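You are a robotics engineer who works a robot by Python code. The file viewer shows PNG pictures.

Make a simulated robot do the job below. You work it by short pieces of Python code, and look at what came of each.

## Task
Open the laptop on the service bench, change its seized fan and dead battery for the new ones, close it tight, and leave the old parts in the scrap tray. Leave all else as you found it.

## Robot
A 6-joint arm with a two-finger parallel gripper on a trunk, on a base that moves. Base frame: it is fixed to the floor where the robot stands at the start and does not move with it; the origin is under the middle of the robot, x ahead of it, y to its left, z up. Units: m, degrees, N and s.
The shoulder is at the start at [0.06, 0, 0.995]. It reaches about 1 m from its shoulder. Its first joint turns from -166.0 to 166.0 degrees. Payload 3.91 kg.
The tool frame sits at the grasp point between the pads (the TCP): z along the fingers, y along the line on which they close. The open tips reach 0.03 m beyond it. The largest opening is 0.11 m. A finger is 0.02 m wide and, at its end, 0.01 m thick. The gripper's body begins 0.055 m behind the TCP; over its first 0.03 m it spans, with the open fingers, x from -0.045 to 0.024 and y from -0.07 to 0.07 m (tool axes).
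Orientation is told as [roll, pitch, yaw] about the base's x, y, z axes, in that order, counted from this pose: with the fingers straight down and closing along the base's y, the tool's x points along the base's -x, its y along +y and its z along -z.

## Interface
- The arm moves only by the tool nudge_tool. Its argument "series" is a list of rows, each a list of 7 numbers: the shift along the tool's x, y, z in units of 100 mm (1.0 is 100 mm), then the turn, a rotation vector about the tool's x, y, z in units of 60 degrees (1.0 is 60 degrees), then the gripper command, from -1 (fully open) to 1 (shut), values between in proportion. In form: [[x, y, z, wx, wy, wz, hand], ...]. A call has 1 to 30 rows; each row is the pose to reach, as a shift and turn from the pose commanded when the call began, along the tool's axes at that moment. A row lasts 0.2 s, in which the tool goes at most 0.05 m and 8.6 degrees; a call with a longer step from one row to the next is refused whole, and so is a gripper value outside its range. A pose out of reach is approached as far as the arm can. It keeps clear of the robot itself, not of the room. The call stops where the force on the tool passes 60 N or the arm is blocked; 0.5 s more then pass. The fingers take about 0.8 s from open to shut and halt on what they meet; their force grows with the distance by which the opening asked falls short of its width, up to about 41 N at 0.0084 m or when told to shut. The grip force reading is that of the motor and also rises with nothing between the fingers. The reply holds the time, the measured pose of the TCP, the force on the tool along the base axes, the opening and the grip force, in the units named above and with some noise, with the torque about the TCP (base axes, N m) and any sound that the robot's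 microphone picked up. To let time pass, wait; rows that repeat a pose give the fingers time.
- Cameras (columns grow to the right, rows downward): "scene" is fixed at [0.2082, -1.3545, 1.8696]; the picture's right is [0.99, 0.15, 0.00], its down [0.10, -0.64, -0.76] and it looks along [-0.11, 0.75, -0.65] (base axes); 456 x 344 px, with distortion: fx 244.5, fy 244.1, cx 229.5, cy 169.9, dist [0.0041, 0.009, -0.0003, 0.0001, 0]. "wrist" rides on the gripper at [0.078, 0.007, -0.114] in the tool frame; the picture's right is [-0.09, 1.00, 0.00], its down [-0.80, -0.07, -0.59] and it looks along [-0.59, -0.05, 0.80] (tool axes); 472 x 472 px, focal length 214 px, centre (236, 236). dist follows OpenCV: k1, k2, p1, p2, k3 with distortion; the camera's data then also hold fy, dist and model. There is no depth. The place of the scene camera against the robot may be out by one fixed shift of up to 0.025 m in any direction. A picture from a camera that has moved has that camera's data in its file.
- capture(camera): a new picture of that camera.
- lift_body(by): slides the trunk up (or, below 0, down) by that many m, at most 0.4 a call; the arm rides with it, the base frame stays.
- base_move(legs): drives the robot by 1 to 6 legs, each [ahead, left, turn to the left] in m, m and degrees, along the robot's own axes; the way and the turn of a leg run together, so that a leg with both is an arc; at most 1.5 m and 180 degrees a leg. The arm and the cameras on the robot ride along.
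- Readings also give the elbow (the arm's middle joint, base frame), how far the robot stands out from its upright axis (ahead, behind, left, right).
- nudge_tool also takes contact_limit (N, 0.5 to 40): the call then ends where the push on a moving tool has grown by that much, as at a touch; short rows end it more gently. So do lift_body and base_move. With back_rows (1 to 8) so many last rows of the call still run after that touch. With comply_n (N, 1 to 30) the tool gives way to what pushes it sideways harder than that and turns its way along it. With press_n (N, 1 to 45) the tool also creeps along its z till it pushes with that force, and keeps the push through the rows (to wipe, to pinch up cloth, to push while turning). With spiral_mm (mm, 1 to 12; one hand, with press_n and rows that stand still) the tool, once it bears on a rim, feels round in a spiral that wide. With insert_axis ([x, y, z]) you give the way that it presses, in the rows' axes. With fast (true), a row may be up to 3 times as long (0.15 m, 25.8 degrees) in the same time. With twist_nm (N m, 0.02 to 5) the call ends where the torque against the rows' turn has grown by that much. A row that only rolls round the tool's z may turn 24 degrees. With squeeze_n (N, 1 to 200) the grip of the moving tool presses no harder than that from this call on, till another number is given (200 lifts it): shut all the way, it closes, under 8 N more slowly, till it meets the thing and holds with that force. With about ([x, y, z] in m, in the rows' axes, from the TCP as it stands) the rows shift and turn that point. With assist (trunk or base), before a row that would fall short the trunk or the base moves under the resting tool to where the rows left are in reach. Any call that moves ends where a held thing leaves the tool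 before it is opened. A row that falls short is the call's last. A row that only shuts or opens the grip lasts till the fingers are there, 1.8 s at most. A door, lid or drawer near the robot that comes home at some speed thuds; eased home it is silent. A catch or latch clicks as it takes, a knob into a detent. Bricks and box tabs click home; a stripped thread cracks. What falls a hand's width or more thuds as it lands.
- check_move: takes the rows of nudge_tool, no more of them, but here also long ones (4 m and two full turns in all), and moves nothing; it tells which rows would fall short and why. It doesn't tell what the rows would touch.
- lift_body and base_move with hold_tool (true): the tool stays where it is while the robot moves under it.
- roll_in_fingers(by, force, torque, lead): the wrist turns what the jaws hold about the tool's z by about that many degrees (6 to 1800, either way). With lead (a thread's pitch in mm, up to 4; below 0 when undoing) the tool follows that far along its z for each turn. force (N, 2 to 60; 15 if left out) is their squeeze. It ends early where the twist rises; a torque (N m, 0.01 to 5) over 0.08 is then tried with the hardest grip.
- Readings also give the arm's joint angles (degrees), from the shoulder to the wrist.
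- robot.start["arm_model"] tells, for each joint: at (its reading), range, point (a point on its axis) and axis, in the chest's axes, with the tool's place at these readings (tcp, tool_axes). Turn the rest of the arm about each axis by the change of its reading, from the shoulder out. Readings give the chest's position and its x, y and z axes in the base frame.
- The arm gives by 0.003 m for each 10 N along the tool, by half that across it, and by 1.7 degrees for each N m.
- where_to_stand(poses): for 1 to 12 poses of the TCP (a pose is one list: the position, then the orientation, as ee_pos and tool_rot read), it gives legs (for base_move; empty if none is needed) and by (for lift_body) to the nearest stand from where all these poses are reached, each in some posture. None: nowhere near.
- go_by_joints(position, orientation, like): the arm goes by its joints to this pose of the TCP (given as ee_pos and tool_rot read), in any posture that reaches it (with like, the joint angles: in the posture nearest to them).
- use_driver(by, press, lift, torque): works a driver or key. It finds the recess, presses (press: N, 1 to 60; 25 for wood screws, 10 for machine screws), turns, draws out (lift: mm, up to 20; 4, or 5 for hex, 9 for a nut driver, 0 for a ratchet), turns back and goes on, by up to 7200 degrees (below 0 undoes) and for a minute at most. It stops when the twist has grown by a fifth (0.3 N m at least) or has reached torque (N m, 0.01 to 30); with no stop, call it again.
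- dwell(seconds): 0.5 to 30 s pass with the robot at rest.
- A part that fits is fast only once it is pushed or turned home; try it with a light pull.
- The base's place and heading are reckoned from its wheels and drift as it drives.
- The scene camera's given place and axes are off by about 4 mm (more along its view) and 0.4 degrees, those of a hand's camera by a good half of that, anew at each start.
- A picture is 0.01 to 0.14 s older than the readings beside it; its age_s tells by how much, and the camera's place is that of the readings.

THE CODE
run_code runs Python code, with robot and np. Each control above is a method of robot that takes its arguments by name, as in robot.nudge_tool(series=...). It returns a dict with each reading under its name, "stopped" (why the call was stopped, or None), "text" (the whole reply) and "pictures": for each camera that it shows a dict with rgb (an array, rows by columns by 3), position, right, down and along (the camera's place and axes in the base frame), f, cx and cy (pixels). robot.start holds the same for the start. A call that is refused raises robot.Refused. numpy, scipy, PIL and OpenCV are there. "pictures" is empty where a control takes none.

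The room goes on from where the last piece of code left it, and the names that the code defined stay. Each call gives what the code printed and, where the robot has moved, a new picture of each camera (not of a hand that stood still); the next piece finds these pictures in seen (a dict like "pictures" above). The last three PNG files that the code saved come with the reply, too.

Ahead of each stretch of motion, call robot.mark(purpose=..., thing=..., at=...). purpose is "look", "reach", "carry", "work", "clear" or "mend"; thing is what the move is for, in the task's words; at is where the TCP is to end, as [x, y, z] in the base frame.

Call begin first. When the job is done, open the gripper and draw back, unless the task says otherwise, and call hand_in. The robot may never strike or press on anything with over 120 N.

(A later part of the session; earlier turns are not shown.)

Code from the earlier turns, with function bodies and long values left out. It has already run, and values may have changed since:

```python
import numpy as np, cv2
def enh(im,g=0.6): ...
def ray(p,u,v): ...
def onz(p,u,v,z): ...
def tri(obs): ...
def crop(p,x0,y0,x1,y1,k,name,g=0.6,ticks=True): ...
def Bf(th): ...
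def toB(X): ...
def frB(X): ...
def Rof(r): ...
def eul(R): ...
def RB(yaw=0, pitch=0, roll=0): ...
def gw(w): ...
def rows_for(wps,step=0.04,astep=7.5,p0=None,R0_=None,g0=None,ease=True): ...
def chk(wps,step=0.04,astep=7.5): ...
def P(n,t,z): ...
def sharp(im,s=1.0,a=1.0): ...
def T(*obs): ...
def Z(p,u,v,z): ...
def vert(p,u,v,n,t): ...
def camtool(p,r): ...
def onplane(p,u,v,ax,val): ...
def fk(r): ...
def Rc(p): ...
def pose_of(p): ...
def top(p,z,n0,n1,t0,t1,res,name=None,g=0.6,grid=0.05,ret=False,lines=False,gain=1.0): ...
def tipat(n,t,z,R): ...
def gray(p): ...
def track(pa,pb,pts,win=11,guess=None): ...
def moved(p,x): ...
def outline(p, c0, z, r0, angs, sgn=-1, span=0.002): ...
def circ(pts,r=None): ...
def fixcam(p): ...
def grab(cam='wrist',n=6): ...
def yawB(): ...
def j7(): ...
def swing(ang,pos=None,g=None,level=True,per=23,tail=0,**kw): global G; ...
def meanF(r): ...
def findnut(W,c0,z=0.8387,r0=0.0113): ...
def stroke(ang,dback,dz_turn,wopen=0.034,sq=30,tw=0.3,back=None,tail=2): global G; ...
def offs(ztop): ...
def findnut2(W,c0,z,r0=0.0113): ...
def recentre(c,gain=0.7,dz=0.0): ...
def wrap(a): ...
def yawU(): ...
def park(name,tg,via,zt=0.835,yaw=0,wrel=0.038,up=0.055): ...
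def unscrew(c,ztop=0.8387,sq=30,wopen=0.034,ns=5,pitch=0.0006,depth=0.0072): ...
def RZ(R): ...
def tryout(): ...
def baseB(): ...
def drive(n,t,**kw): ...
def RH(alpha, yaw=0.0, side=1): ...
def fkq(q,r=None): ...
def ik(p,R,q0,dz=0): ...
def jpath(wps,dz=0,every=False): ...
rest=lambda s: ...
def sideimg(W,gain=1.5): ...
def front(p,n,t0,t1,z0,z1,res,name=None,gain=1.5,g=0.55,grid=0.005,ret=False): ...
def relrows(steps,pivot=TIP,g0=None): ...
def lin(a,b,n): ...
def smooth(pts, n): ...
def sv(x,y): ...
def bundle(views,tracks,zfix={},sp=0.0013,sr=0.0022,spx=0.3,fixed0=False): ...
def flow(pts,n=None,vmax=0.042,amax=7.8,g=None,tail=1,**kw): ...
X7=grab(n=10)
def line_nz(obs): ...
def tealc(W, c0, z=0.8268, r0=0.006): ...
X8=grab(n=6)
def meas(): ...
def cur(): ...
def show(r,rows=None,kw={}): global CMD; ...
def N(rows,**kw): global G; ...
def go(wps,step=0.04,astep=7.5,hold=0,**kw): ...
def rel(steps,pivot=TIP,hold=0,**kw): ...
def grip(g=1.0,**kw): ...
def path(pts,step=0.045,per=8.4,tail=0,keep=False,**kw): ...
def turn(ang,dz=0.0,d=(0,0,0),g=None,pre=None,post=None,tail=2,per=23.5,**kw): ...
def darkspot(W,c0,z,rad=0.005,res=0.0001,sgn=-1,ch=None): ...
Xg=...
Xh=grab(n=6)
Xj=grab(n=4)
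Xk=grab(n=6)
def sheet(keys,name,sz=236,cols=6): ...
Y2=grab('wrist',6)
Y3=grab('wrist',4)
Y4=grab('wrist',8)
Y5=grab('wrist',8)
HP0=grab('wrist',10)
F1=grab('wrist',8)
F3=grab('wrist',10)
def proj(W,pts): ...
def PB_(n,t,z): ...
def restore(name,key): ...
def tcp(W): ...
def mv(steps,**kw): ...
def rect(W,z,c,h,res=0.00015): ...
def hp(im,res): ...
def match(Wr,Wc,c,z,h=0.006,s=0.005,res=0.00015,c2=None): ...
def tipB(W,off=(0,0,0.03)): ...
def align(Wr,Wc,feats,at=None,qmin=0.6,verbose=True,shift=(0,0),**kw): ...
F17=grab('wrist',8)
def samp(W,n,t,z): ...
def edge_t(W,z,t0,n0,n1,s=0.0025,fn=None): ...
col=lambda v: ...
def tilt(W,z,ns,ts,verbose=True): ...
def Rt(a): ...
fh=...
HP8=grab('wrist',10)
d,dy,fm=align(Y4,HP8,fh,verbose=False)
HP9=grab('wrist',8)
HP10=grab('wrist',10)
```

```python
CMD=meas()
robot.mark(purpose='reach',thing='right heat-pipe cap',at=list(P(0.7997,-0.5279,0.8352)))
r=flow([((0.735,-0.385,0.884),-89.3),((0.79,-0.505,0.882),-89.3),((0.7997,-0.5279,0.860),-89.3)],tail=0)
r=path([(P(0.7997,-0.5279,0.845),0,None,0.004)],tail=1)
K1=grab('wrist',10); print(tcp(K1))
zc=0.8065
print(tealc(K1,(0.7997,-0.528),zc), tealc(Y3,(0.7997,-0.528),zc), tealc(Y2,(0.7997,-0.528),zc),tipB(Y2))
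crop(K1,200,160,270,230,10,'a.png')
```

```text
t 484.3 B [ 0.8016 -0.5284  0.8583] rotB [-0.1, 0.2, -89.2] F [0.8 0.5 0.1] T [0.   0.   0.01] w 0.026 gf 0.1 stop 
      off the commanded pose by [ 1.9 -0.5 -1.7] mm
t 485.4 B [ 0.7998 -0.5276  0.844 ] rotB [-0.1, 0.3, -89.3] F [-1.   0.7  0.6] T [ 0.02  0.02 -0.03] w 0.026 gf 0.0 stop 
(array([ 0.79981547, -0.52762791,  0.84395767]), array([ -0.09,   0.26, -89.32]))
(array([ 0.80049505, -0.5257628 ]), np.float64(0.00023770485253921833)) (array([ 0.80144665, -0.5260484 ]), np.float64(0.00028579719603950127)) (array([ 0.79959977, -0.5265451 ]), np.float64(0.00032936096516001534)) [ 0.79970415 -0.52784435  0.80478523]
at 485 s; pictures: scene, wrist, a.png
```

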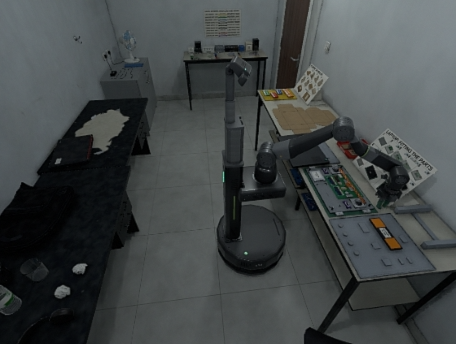

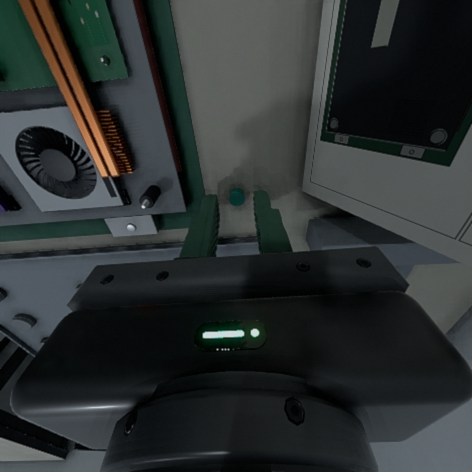

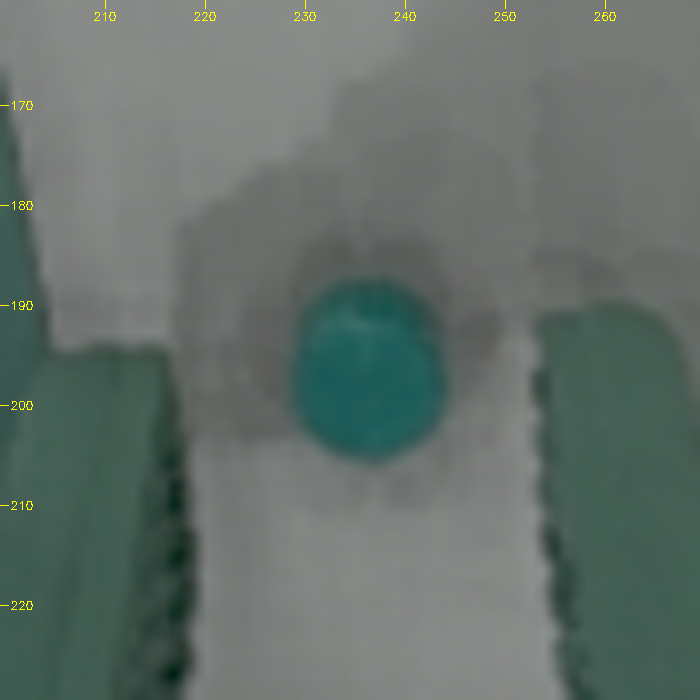

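```python
fk_=[(0.7405,-0.5105,0.812,0.006),(0.7125,-0.541,0.8125,0.005),(0.757,-0.528,0.81,0.005),(0.737,-0.437,0.8135,0.005),(0.775,-0.548,0.80,0.005),(0.73,-0.545,0.8125,0.005),(0.746,-0.444,0.8135,0.005)]
d,dy,fm=align(Y2,K1,fk_)
top(Y2,0.81,0.68,0.86,-0.57,-0.42,0.0002,'a.png',grid=0.01,gain=1.2)
r=mv([(0.0007,0.0005,-0.003,0,None,0.002),(0.0007,0.0005,-0.0088,0,None,0.002)],tail=1,contact_limit=3)
K2=grab('wrist',10); print(tcp(K2))
d,dy,fm=align(Y2,K2,fk_,verbose=False)
print(tealc(K2,(0.7997,-0.528),zc),tipB(K2))
```

```text
(0.7405, -0.5105, 0.812, 0.006) [0.14 1.35] 0.99
   (0.7125, -0.541, 0.8125, 0.005) [0.29 1.48] 0.98
   (0.757, -0.528, 0.81, 0.005) [0.08 1.53] 0.99
   (0.737, -0.437, 0.8135, 0.005) [0.41 1.21] 0.94
   (0.775, -0.548, 0.8, 0.005) [-1.32  4.95] 0.39
   (0.73, -0.545, 0.8125, 0.005) [0.26 1.72] 0.99
   (0.746, -0.444, 0.8135, 0.005) [0.16 1.05] 0.99
scale 0.9954 rot -0.06 rms 0.12 mm; move by n -0.15 t 1.09 mm, yaw -0.05
t 486.9 B [ 0.8011 -0.5277  0.8357] rotB [-0.1, 0.2, -89.3] F [ 1.1  0.6 -0.4] T [-0.02 -0.    0.03] w 0.026 gf 0.1 stop 
(array([ 0.80114994, -0.52765118,  0.83566503]), array([ -0.14,   0.18, -89.29]))
scale 0.9935 rot 0.01 rms 0.06 mm; move by n -0.86 t 1.00 mm, yaw -0.01
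(array([ 0.80098936, -0.52611807]), np.float64(0.0002650064572574431)) [ 0.8010758  -0.52755528  0.80566527]
at 487 s; pictures: scene, wrist, a.png
```

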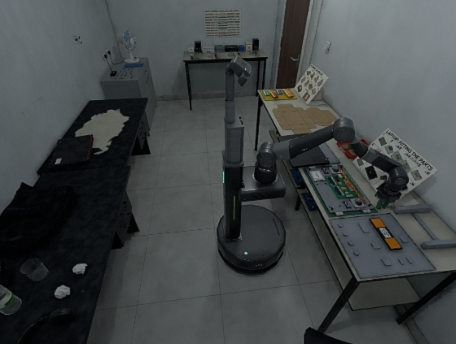

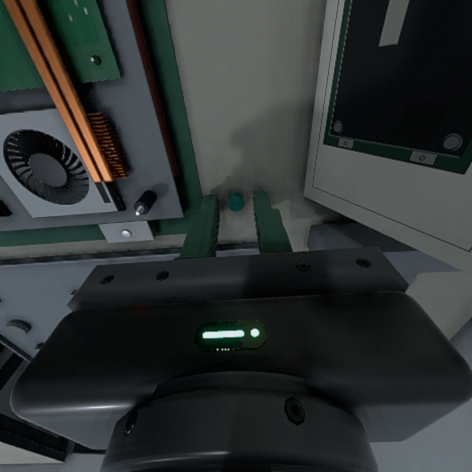

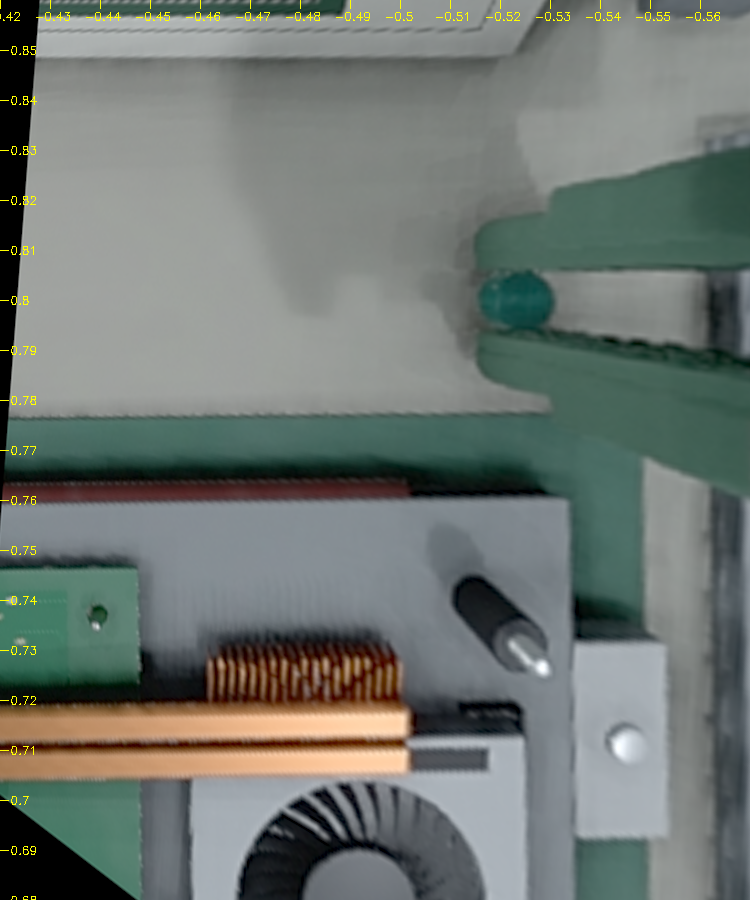

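```python
r=mv([(0,0.0002,-0.0012,0,None,0.002),(0,0.0002,-0.0012,0,1.0,0.002)],squeeze_n=40)
r=grip(1.0)
K3=grab('wrist',10); print(tcp(K3))
d,dy,fm=align(Y2,K3,fk_,verbose=False)
if 0.0105<r['grip_width']<0.013:
    robot.mark(purpose='carry',thing='right heat-pipe cap',at=list(P(0.6999,-0.3852,0.855)))
    r=flow([((0.799,-0.525,0.858),-89.3),((0.775,-0.48,0.888),-89.3),((0.71,-0.395,0.888),-89.3),((0.6999,-0.3852,0.875),-89.3)],tail=0)
    r=path([(P(0.6999,-0.3852,0.864),0,None,0.003)],tail=1)
K4=grab('wrist',10); print(tcp(K4))
fr=[(0.7355,-0.3115,0.8145,0.006),(0.736,-0.3395,0.8145,0.006),(0.7365,-0.368,0.8145,0.006),(0.737,-0.397,0.8145,0.006),(0.670,-0.328,0.8145,0.005),(0.648,-0.328,0.8145,0.005),(0.646,-0.3535,0.8145,0.005),(0.646,-0.3745,0.8145,0.005),(0.632,-0.329,0.8145,0.005),(0.676,-0.3535,0.8145,0.005),(0.676,-0.3745,0.8145,0.005),(0.632,-0.348,0.8145,0.005)]
d,dy,fm=align(Xj,K4,fr)
crop(K4,200,160,270,230,10,'a.png'); crop(Xk,200,160,270,230,10,'b.png'); crop(Xj,200,160,270,230,10,'c.png')
```

```text
t 487.8 B [ 0.8013 -0.5272  0.8347] rotB [-0.1, 0.3, -89.3] F [-0.3 -0.   0.3] T [-0.04 -0.02  0.02] w 0.0119 gf 40.8 stop 
t 488.1 B [ 0.8013 -0.5272  0.8348] rotB [-0.1, 0.3, -89.3] F [-0.1 -0.1  0.4] T [-0.01  0.    0.02] w 0.0119 gf 41.7 stop 
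(array([ 0.80126345, -0.52724419,  0.83481402]), array([ -0.14,   0.3 , -89.26]))
scale 0.9968 rot 0.17 rms 0.34 mm; move by n -0.57 t 0.67 mm, yaw 0.12
t 490.3 B [ 0.698  -0.3839  0.8762] rotB [0.2, -0.3, -89.3] F [0.  0.5 0.5] T [-0.    0.02 -0.01] w 0.0119 gf 40.7 stop 
      off the commanded pose by [-1.9  1.3  1.2] mm
t 491.4 B [ 0.6988 -0.3857  0.8641] rotB [0.2, -0.2, -89.2] F [-0.2  0.7  0.3] T [-0.01 -0.01  0.03] w 0.0119 gf 41.3 stop 
(array([ 0.69879377, -0.38571063,  0.86407791]), array([  0.16,  -0.22, -89.24]))
   (0.7355, -0.3115, 0.8145, 0.006) [1.22 0.04] 0.97
   (0.736, -0.3395, 0.8145, 0.006) [ 1.23 -0.09] 0.97
   (0.7365, -0.368, 0.8145, 0.006) [ 1.17 -0.  ] 0.87
   (0.737, -0.397, 0.8145, 0.006) [ 1.33 -0.2 ] 0.95
   (0.67, -0.328, 0.8145, 0.005) [ 0.95 -0.15] 0.96
   (0.648, -0.328, 0.8145, 0.005) [ 0.91 -0.12] 0.99
   (0.646, -0.3535, 0.8145, 0.005) [ 0.92 -0.25] 0.98
   (0.646, -0.3745, 0.8145, 0.005) [ 0.94 -0.32] 0.98
   (0.632, -0.329, 0.8145, 0.005) [ 0.94 -0.11] 0.98
   (0.676, -0.3535, 0.8145, 0.005) [ 1.06 -0.22] 0.98
   (0.676, -0.3745, 0.8145, 0.005) [ 1.05 -0.21] 0.96
   (0.632, -0.348, 0.8145, 0.005) [ 1.12 -0.26] 0.96
scale 1.0026 rot 0.09 rms 0.09 mm; move by n 2.06 t 0.48 mm, yaw 0.06
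at 491 s; pictures: scene, wrist, a.png, b.png, c.png
```

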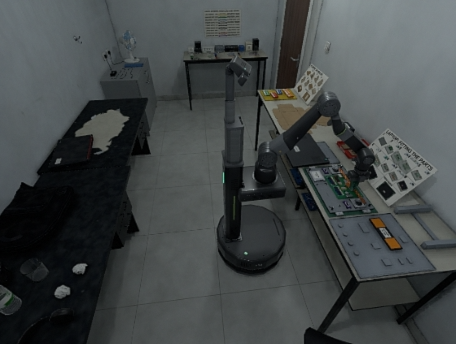

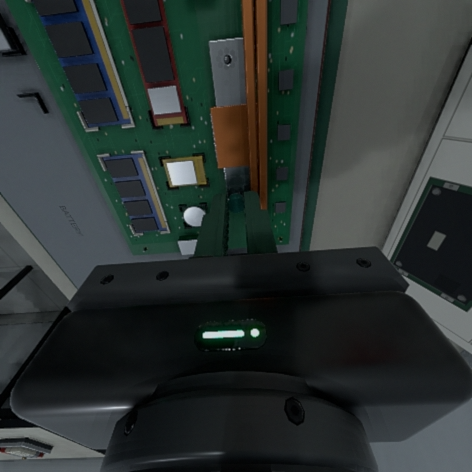

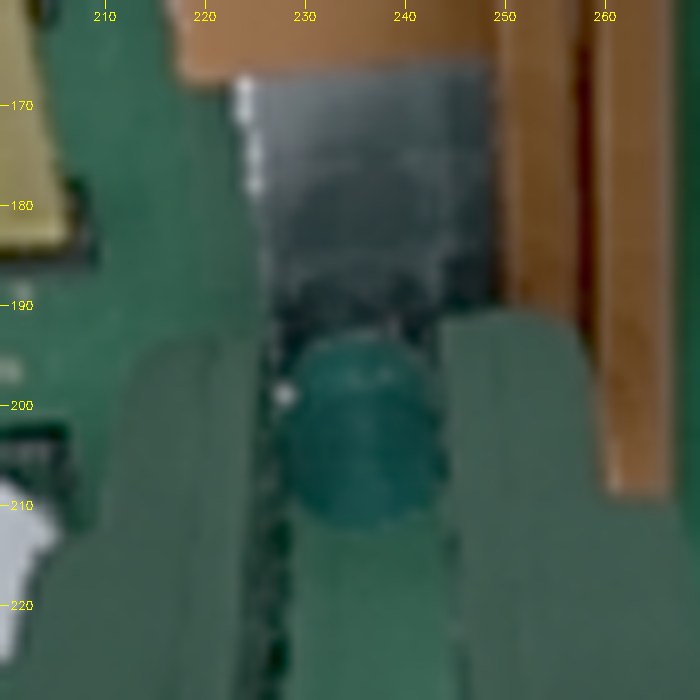

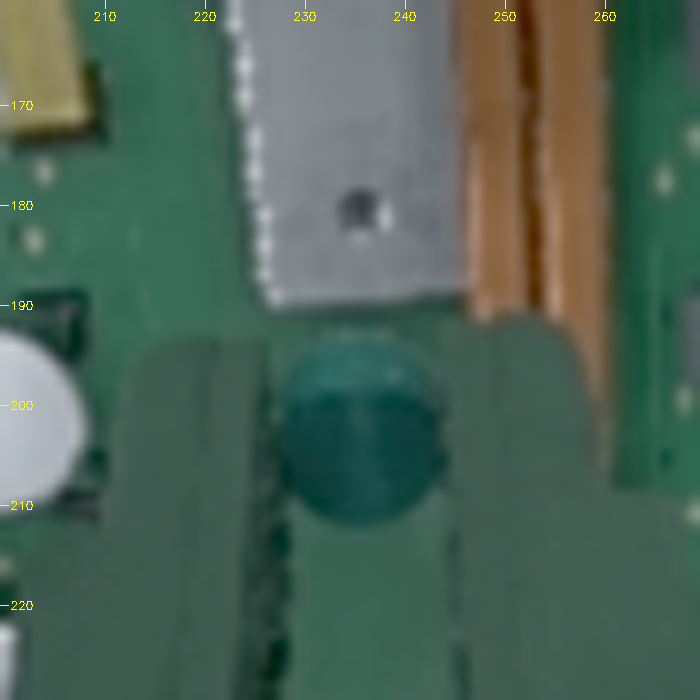

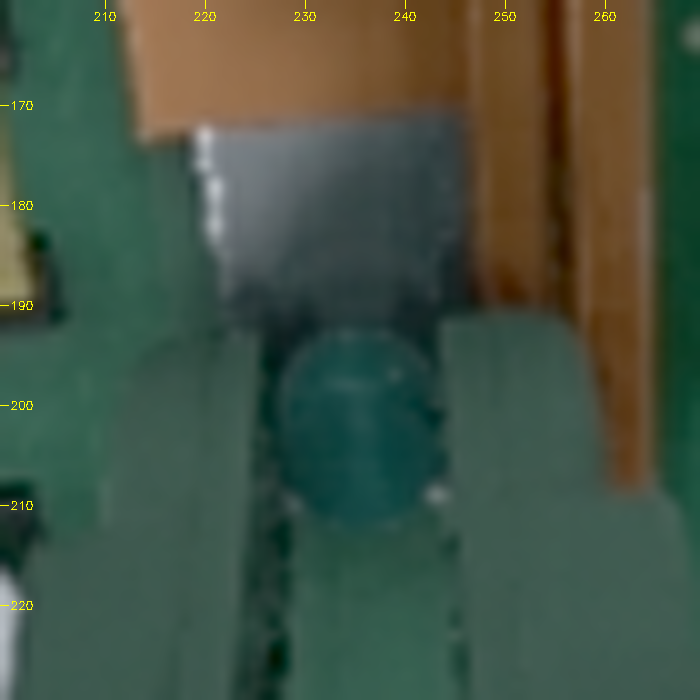

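```python
r=mv([(0.0019,0.0004,-0.0015,0,None,0.0012),(0.0019,0.0004,-0.012,0,None,0.0015)],contact_limit=3)
print(r['stopped'])
K5=grab('wrist',10); print(tcp(K5))
d,dy,fm=align(Xj,K5,fr,verbose=False)
crop(K5,200,160,270,230,10,'a.png')
```

```text
t 493.7 B [ 0.7006 -0.3855  0.8579] rotB [0.1, -0.2, -89.3] F [-1.1  1.1  0. ] T [ 0.05  0.02 -0.04] w 0.0119 gf 40.9 stop stopped in row 9: the force on the tool changed by as much a
stopped in row 9: the force on the tool changed by as much as was asked; the commanded pose now lies on the row's line, as far along as the tool got
(array([ 0.70060537, -0.38551912,  0.85789541]), array([  0.09,  -0.15, -89.26]))
scale 1.0115 rot 0.00 rms 0.09 mm; move by n -0.24 t -1.04 mm, yaw -0.01
at 494 s; pictures: scene, wrist, a.png
```

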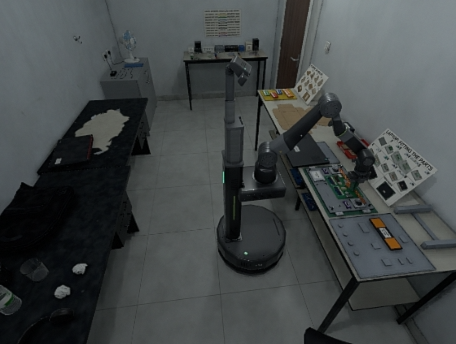

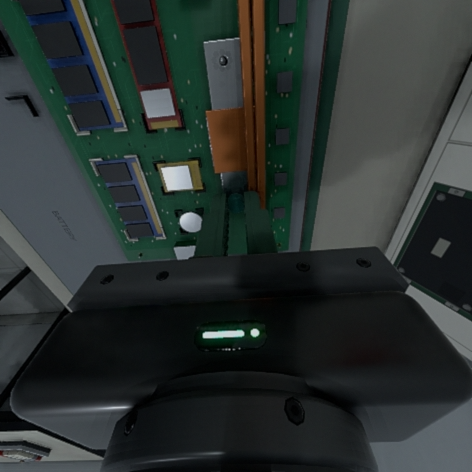

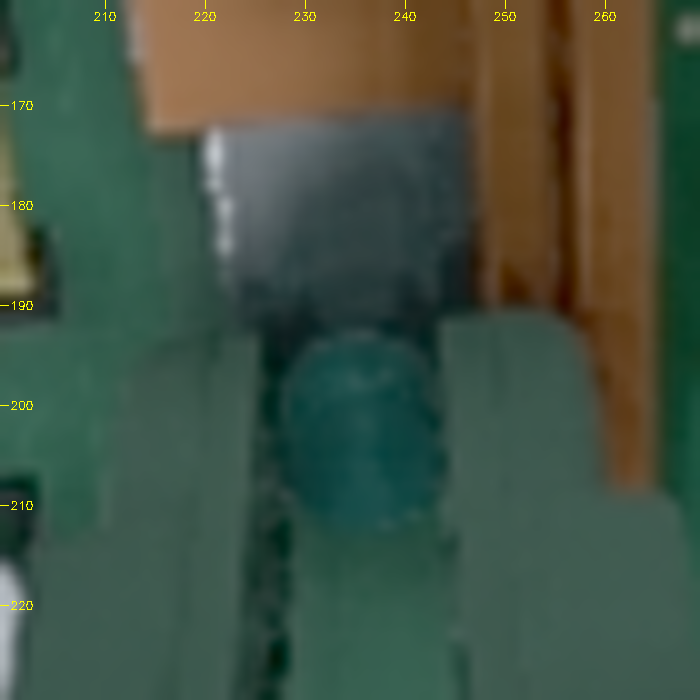

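```python
robot.mark(purpose='work',thing='right heat-pipe cap',at=list(P(0.7003,-0.386,0.8548)))
r=mv([(0,-0.0005,0,0,None,0.0003)],tail=5,press_n=18)
K6=grab('wrist',10); print(tcp(K6))
d,dy,fm=align(Xj,K6,fr,verbose=False)
print(r['text'])
crop(K6,200,160,270,230,10,'a.png')
```

```text
t 495.2 B [ 0.7019 -0.385   0.8553] rotB [-0.0, -0.1, -89.2] F [-4.   2.6 17.8] T [0.03 0.07 0.01] w 0.0119 gf 40.8 stop 
    ['heard: snap']
(array([ 0.70190142, -0.38499689,  0.85533024]), array([-5.000e-02, -9.000e-02, -8.919e+01]))
scale 1.0030 rot 0.11 rms 0.13 mm; move by n 0.13 t -0.68 mm, yaw 0.03
time_s: 495.2
ee_pos: [0.7773, -0.179, 0.856]
tool_rot: [-0.1, -0.1, -73.4]
contact_force: [-4.2, 0.3, 19.9]
mean force: [-4.55, 1.45, 17.83]
ft_torque: [0.01, 0.08, 0.01]
grip_width: 0.0119
gripper_force: 40.8
joint angles: [15.8, 46.8, 0.0, 82.3, 0.0, 51.0, 75.5]
elbow: [0.5288, -0.1218, 1.3264]
joints allow a turn about the tool's z of: [90.0, -240.0]
trunk travel left (down, up): [-0.41, 0.13]
robot x, y, heading: [0.1944, -0.1507, 17.9]
stands out: [0.621, 0.28, 0.28, 0.28]
chest position: [0.1927, -0.1514, 0.9945]
chest axes: [[0.9519, 0.3064, 0.0002], [-0.3064, 0.9519, -0.0001], [-0.0002, 0.0, 1.0]]
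heard: snap
at 495 s; pictures: scene, wrist, a.png
```

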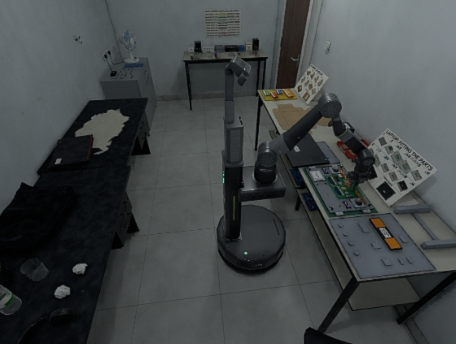

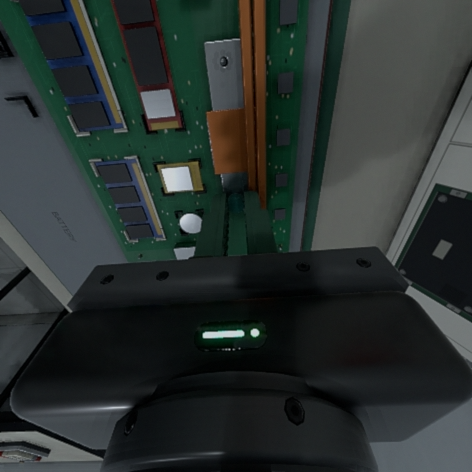

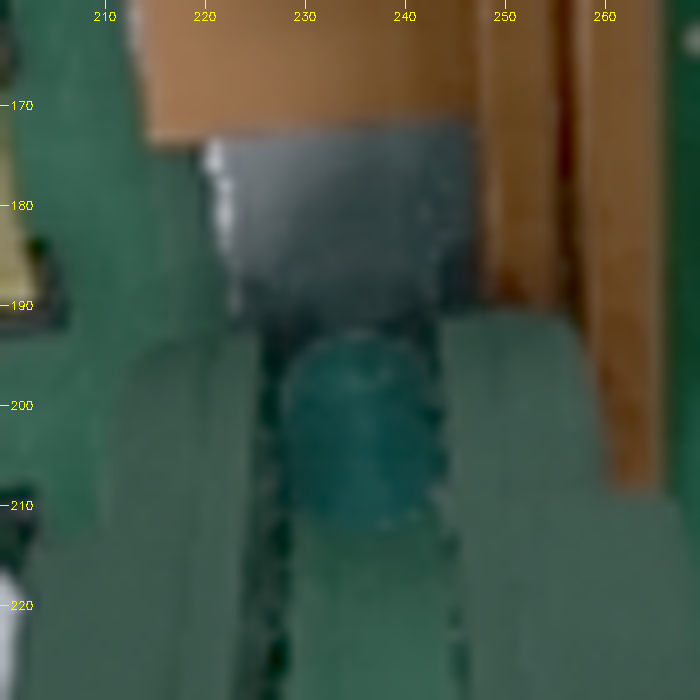

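```python
r=mv([(-0.0005,0.0003,0.0066,0,None,0.0017)],tail=3)
print(meanF(r))
```

```text
t 496.7 B [ 0.7017 -0.3842  0.8549] rotB [-0.4, 0.2, -89.4] F [-4.5  2.2  2.5] T [0.08 0.12 0.  ] w 0.0119 gf 40.9 stop 
      off the commanded pose by [ 0.3  0.4 -7. ] mm
[-4.48012574  2.24019494  2.46      ]
at 497 s; pictures: scene, wrist
```

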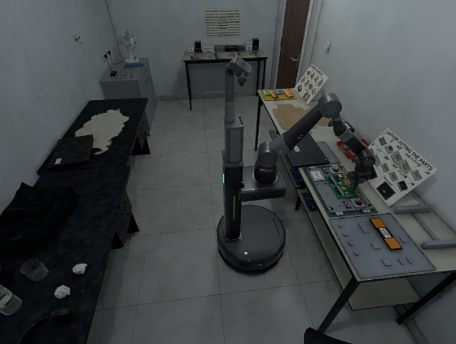

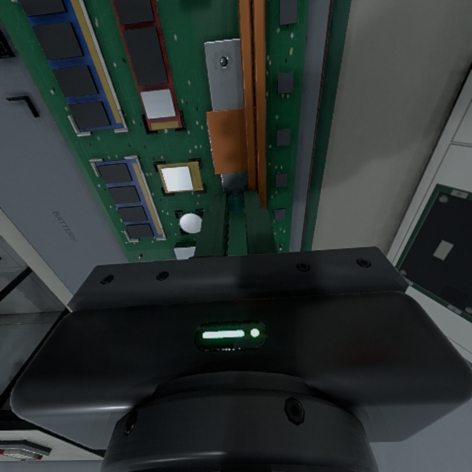

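```python
r=mv([(-0.0007,0.0003,0.0020,0,None,0.001)],tail=3)
print(meanF(r))
```

```text
t 498.0 B [ 0.7007 -0.3848  0.8546] rotB [-0.2, 0.0, -89.4] F [-2.5  1.4 -2.8] T [0.04 0.07 0.04] w 0.0119 gf 40.9 stop 
      off the commanded pose by [-0.  -0.4 -9.3] mm
[-2.46365373  1.43251886 -2.85      ]
at 498 s; pictures: scene, wrist
```

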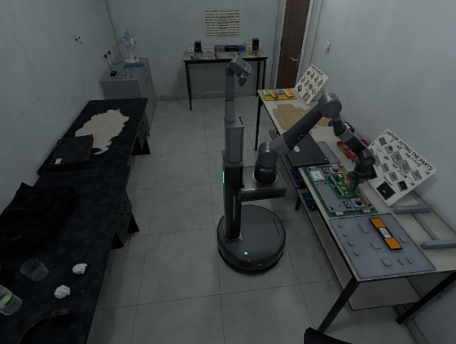

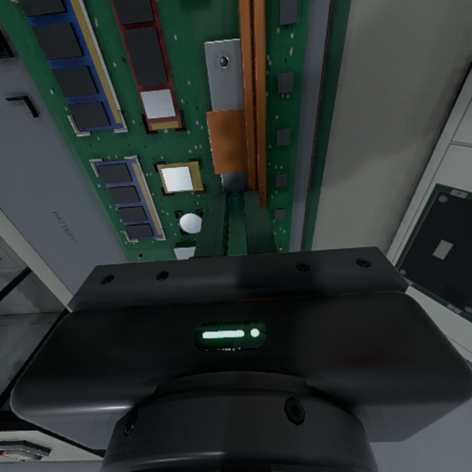

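```python
CMD=(meas()[0]+[0,0,0.0009],meas()[1])
robot.mark(purpose='clear',thing='right heat-pipe cap',at=list(P(0.7,-0.385,0.875)))
r=mv([(0,0,0,0,gw(0.026),0.01),(0,0,0.0003,0,gw(0.026),0.01),(0,0,0.0008,0,gw(0.026),0.01),(0,0,0.02,0,gw(0.026),0.01)])
K7=grab('wrist',6)
robot.mark(purpose='reach',thing='left heat-pipe cap',at=list(P(0.654,-0.0974,0.865)))
Ru=RB(-89.3,0); Rl_=Rt(-3.3)@Ru
r=go([(P(0.697,-0.36,0.889),Ru,None,0.025),(P(0.685,-0.28,0.90),Rt(-1)@Ru,None,0.042),(P(0.66,-0.135,0.90),Rl_,None,0.042),(P(0.6535,-0.1,0.89),Rl_,None,0.02),(P(0.6533,-0.0974,0.876),Rl_,None,0.004)],hold=1)
K8=grab('wrist',10); print(tcp(K8),tcp(Xg),tcp(Xh))
for Wq_ in (K8,Xh,F1,F17,F3): print(tealc(Wq_,(0.6554,-0.0974),0.8375) if Wq_ is K8 or Wq_ is Xh else '')
crop(K7,170,130,300,260,5,'a.png'); crop(K8,170,130,300,260,6,'b.png'); crop(Xg,170,130,300,260,6,'c.png')
```

```text
t 500.2 B [ 0.6992 -0.3832  0.8763] rotB [0.2, 0.1, -89.2] F [-1.  -0.1 -0.2] T [-0.    0.02 -0.02] w 0.0258 gf 0.0 stop 
      off the commanded pose by [-1.5  1.6  0.8] mm
t 503.4 B [ 0.6514 -0.0976  0.8774] rotB [3.4, 0.2, -89.0] F [0.  0.4 0.3] T [-0.01  0.    0.02] w 0.0258 gf 0.1 stop 
(array([ 0.65136151, -0.09764423,  0.87740735]), array([  3.4 ,   0.15, -89.04])) (array([ 0.65542369, -0.09735246,  0.8659351 ]), array([-5.00e-02, -9.00e-02, -8.98e+01])) (array([ 0.65555058, -0.09934522,  0.89328752]), array([-4.000e-02, -1.300e-01, -8.986e+01]))
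(array([ 0.65504804, -0.09777042]), np.float64(0.0002892107072987857))
(array([ 0.65461326, -0.09736794]), np.float64(0.00028579562716845425))
at 503 s; pictures: scene, wrist, a.png, b.png, c.png
```

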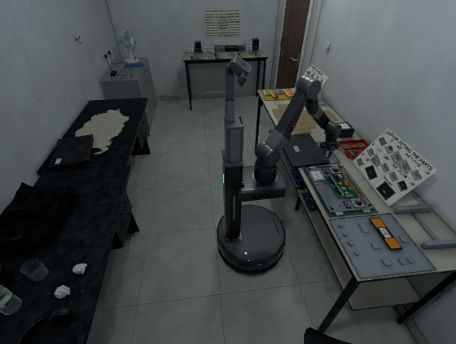

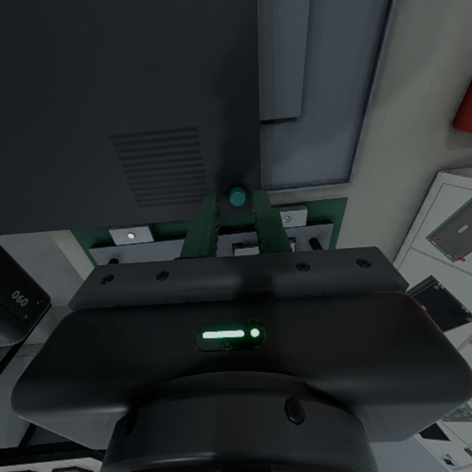

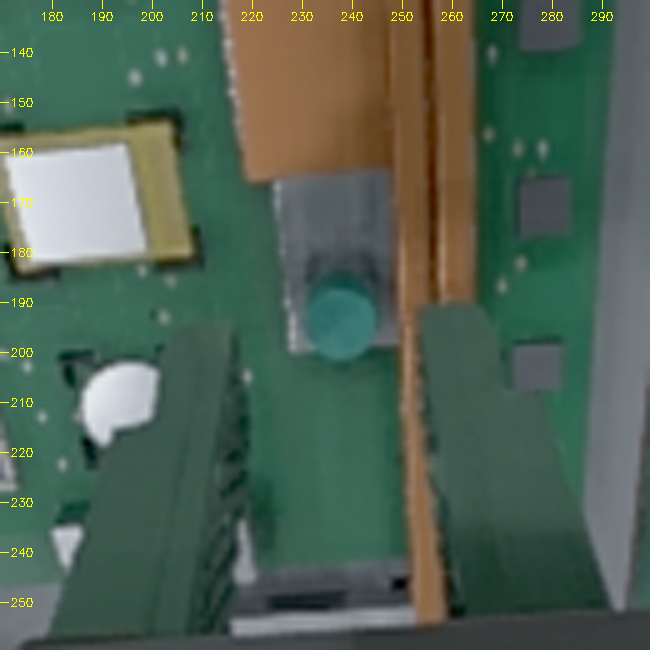

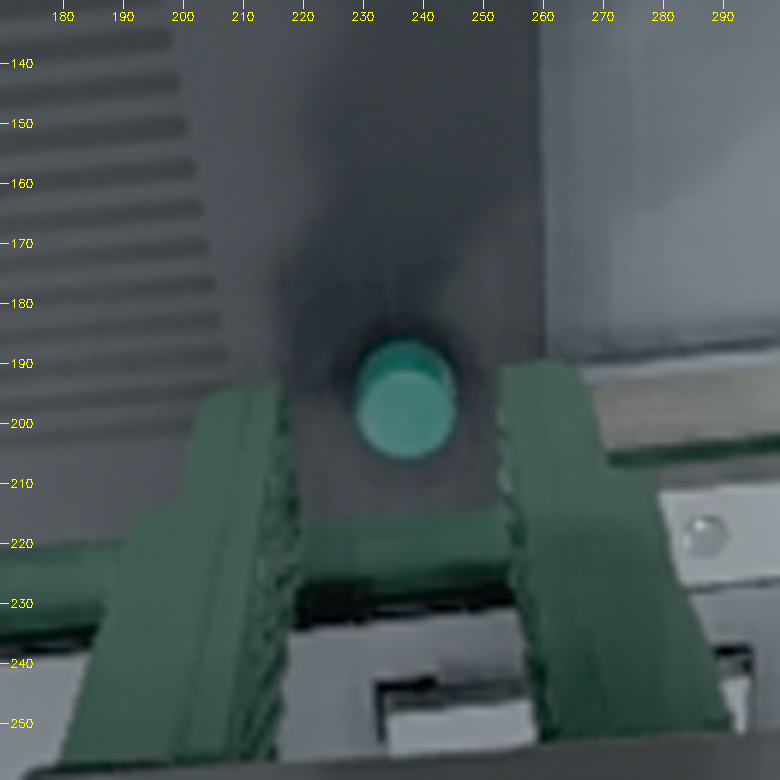

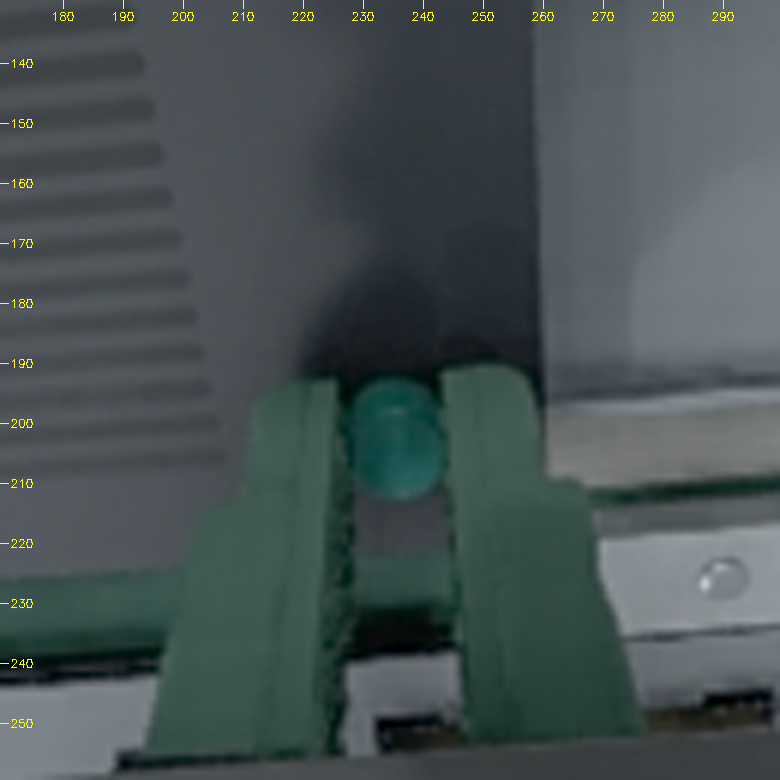

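```python
dd=np.array([0.6534,-0.0986,0.8648])-tcp(K8)[0]; print(dd)
r=mv([(dd[0],dd[1],-0.004,0,None,0.002),(dd[0],dd[1],dd[2],0,None,0.0025)],tail=1,keep=True,contact_limit=3)
K9=grab('wrist',10); print(tcp(K9),tipB(K9),tealc(K9,(0.655,-0.0978),0.8375))
fc_=[(0.7035,-0.138,0.8125,0.005),(0.686,-0.147,0.812,0.005),(0.721,-0.147,0.812,0.005),(0.7315,-0.1665,0.812,0.005),(0.553,-0.142,0.8125,0.005),(0.748,-0.149,0.8103,0.005),(0.753,-0.105,0.806,0.005)]
d,dy,fm=align(Xg,K9,fc_)
crop(K9,170,130,300,260,6,'b.png')
```

```text
[ 0.00203849 -0.00095577 -0.01260735]
t 505.5 B [ 0.6546 -0.0978  0.8649] rotB [3.4, 0.1, -89.1] F [-0.  -0.4  0.7] T [ 0.01  0.01 -0.03] w 0.0258 gf 0.1 stop 
(array([ 0.65458043, -0.09777384,  0.8648939 ]), array([  3.37,   0.09, -89.07])) [ 0.65634474 -0.09769991  0.83494591] (array([ 0.65575072, -0.09615003]), np.float64(0.0002457940269593433))
   (0.7035, -0.138, 0.8125, 0.005) [0.9  0.93] 0.52
   (0.686, -0.147, 0.812, 0.005) [-0.55 -4.95] 0.49
   (0.721, -0.147, 0.812, 0.005) [0.64 1.06] 0.97
   (0.7315, -0.1665, 0.812, 0.005) [0.51 1.  ] 0.62
   (0.553, -0.142, 0.8125, 0.005) [0.7  0.88] 0.99
   (0.748, -0.149, 0.8103, 0.005) [0.71 0.86] 0.97
   (0.753, -0.105, 0.806, 0.005) [0.51 1.03] 0.97
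scale 0.9996 rot 0.03 rms 0.11 mm; move by n -0.33 t 1.22 mm, yaw -0.70
at 506 s; pictures: scene, wrist, b.png
```

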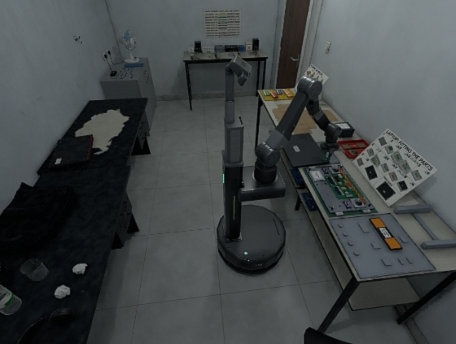

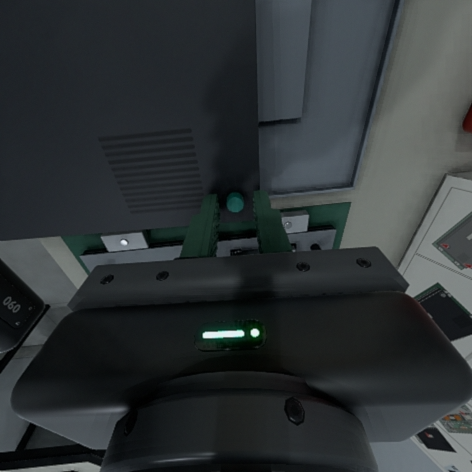

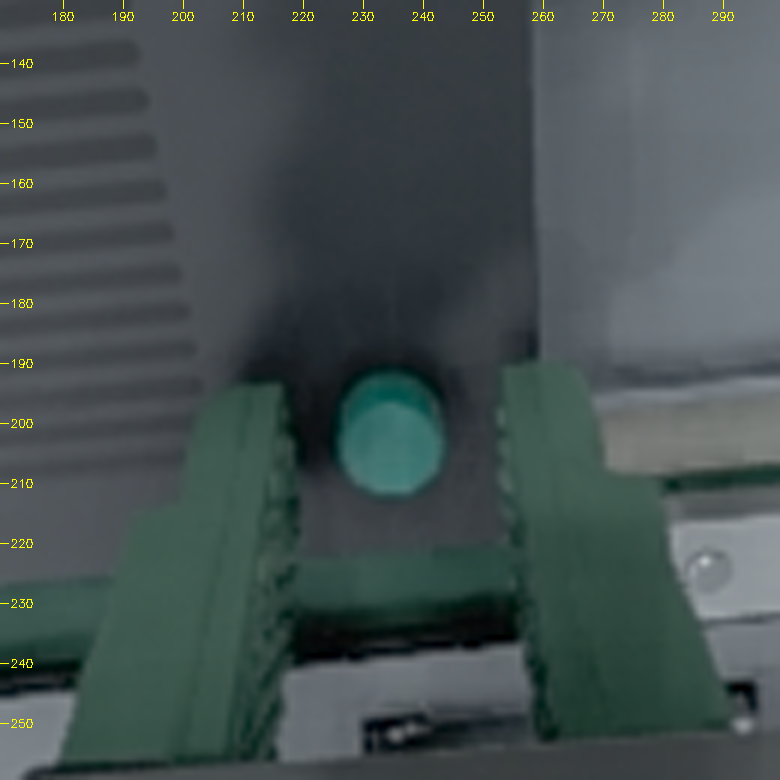

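```python
r=grip(1.0,squeeze_n=40)
if 0.0105<r['grip_width']<0.013:
    robot.mark(purpose='carry',thing='left heat-pipe cap',at=list(P(0.699,-0.3005,0.855)))
    p0,Rc_=cur()
    r=go([(p0+[0,0,0.008],Rc_,None,0.005),(P(0.658,-0.112,0.888),Rt(-2.5)@Ru,None,0.02),(P(0.675,-0.19,0.893),Rt(-1)@Ru,None,0.04),(P(0.696,-0.285,0.885),Ru,None,0.035),(P(0.699,-0.3005,0.876),Ru,None,0.01),(P(0.699,-0.3005,0.865),Ru,None,0.003)],hold=2)
K10=grab('wrist',10); print(tcp(K10))
fl=[f for f in fh if f[1]>-0.335]
# stud positions in the HP0 frame, from pictures of the untouched pipe
def inv(fm):
    b0=fm(0); k=fm(1)-b0; return lambda y:(y-b0)/k
cx_=lambda c:c[0]+1j*c[1]
_,_,f1=align(HP0,Xj,[f for f in fh if f[1]<-0.3],verbose=False); tj=inv(f1)(cx_(tipB(Xj))); print('right seat tip',tj)
for nm,Wq_ in (('Y4',Y4),('Y5',Y5),('Xk',Xk),('HP10',HP10)):
    _,_,f2=align(HP0,Wq_,[f for f in fh if nm!='Xk' or f[1]<-0.3],verbose=False)
    hl=darkspot(Wq_,(0.6997,-0.300),0.8165,0.0035)[0]; hr=darkspot(Wq_,(0.701,-0.385),0.8165,0.0035)[0]
    print(nm,np.round(inv(f2)(cx_(hl)),5),np.round(inv(f2)(cx_(hr)),5))
for nm,Wq_ in (('X7',X7),('X8',X8)):
    _,_,f2=align(HP0,Wq_,fl,verbose=False); print(nm,np.round(inv(f2)(cx_(tealc(Wq_,(0.6985,-0.298),0.8262)[0])),5),np.round(inv(f2)(cx_(tipB(Wq_))),5),tcp(Wq_))
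crop(K10,200,160,270,230,10,'a.png'); crop(K4,200,160,270,230,10,'b.png'); crop(X8,200,160,270,230,10,'c.png')
```

```text
t 506.3 B [ 0.6545 -0.0977  0.8652] rotB [3.3, 0.0, -89.1] F [-0.1  0.1  1. ] T [-0.   -0.01  0.03] w 0.0115 gf 41.0 stop 
t 509.8 B [ 0.6983 -0.3018  0.8641] rotB [-0.0, -0.2, -89.0] F [-0.2 -0.1  0.3] T [ 0.02 -0.01  0.01] w 0.0115 gf 41.5 stop 
(array([ 0.6982981 , -0.30176203,  0.86409454]), array([-4.000e-02, -2.100e-01, -8.901e+01]))
scale 0.9994 rot -0.18 rms 0.22 mm; move by n 15.38 t 42.04 mm, yaw -0.09
right seat tip (0.7015846069291711-0.38376331915072165j)
scale 1.0116 rot -0.10 rms 0.15 mm; move by n 1.20 t -1.35 mm, yaw -0.01
Y4 (0.70018-0.29852j) (0.70169-0.38372j)
scale 1.0030 rot 0.06 rms 0.09 mm; move by n -0.12 t 0.55 mm, yaw 0.02
Y5 (0.70052-0.29877j) (0.70135-0.38398j)
scale 1.0123 rot -0.09 rms 0.28 mm; move by n 15.78 t 41.40 mm, yaw 0.05
Xk (0.70037-0.29947j) (0.70124-0.38316j)
scale 1.0065 rot -0.09 rms 0.11 mm; move by n 2.33 t -1.36 mm, yaw -0.00
HP10 (0.70156-0.29918j) (0.70187-0.38405j)
scale 1.0073 rot 0.01 rms 0.27 mm; move by n 17.27 t -47.91 mm, yaw 0.35
X7 (0.70036-0.29828j) (0.69971-0.29408j) (array([ 0.69828375, -0.29358479,  0.87589   ]), array([ 3.000e-02, -7.000e-02, -8.952e+01]))
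scale 1.0021 rot 0.01 rms 0.20 mm; move by n 16.27 t -39.44 mm, yaw 0.39
X8 (0.70035-0.29803j) (0.70062-0.30228j) (array([ 0.69853762, -0.30233309,  0.85391363]), array([ 1.000e-02, -8.000e-02, -8.956e+01]))
at 510 s; pictures: scene, wrist, a.png, b.png, c.png
```

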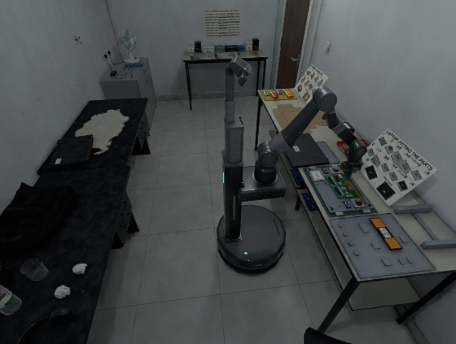

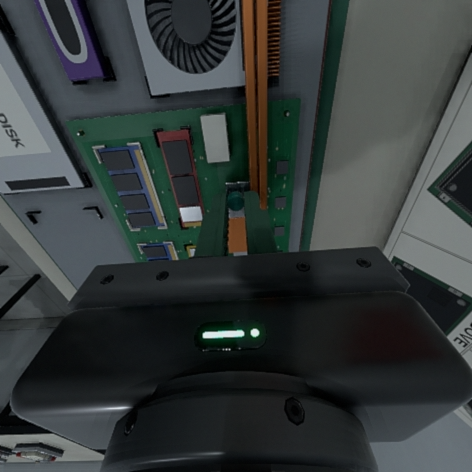

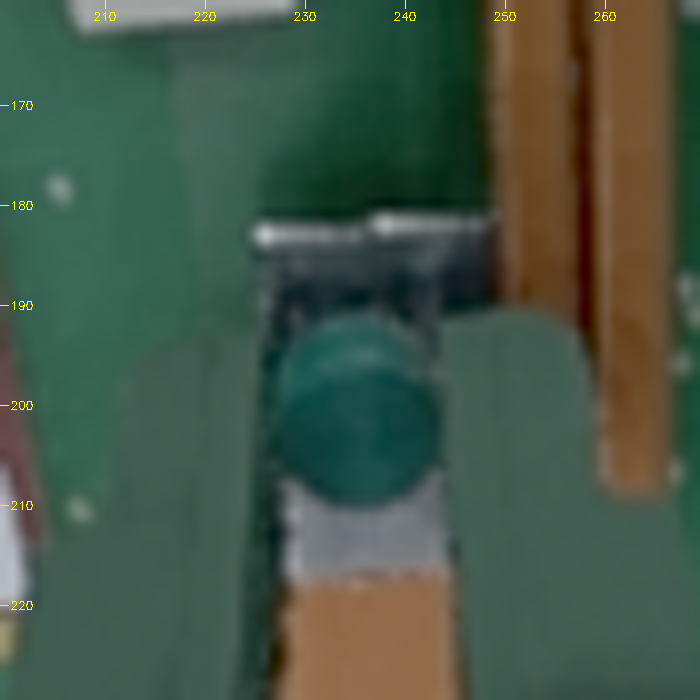

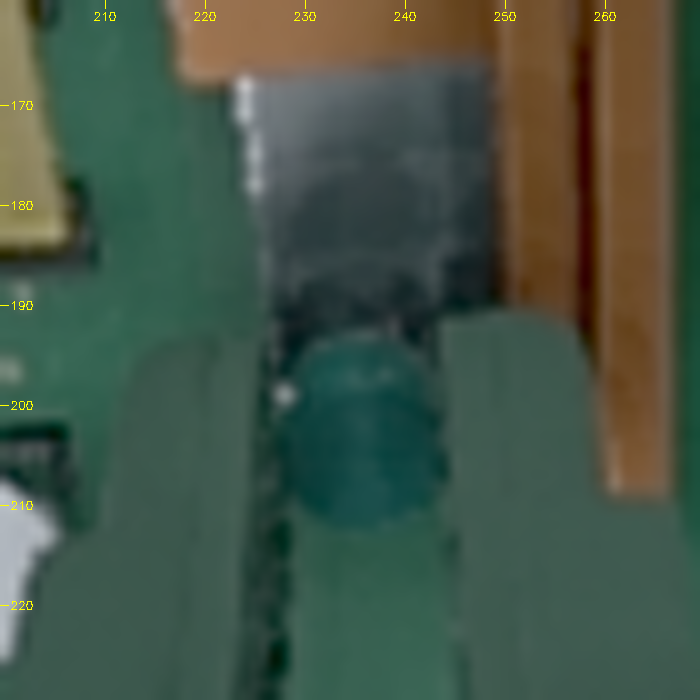

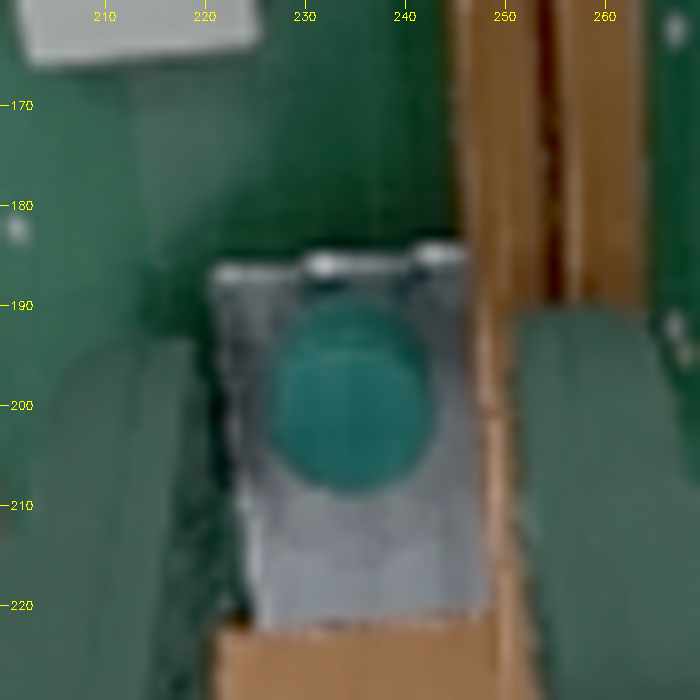

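```python
tgtL=np.array([0.7006,-0.2999])
d,dy,fm=align(HP0,K10,fl,at=tgtL,verbose=False)
assert np.abs(d).max()<0.005
r=mv([(d[0]*0.95,d[1]*0.8,-0.0015,0,None,0.0012),(d[0]*0.95,d[1]*0.8,-0.012,0,None,0.0015)],contact_limit=3)
print(r['stopped'])
K11=grab('wrist',10); print(tcp(K11))
d,dy,fm=align(HP0,K11,fl,at=tgtL,verbose=False)
crop(K11,200,160,270,230,10,'a.png')
```

```text
scale 1.0026 rot -0.26 rms 2.08 mm; move by n 1.20 t 1.54 mm, yaw -0.43
t 511.9 B [ 0.6992 -0.2999  0.8574] rotB [-0.1, 0.2, -89.1] F [-0.4 -0.2 -0.6] T [0.   0.01 0.  ] w 0.0115 gf 40.9 stop stopped in row 8: the force on the tool changed by as much a
stopped in row 8: the force on the tool changed by as much as was asked; the commanded pose now lies on the row's line, as far along as the tool got
(array([ 0.69921818, -0.29994392,  0.85735808]), array([ -0.09,   0.19, -89.08]))
scale 0.9932 rot -0.32 rms 1.89 mm; move by n -0.38 t 0.25 mm, yaw -0.42
at 512 s; pictures: scene, wrist, a.png
```

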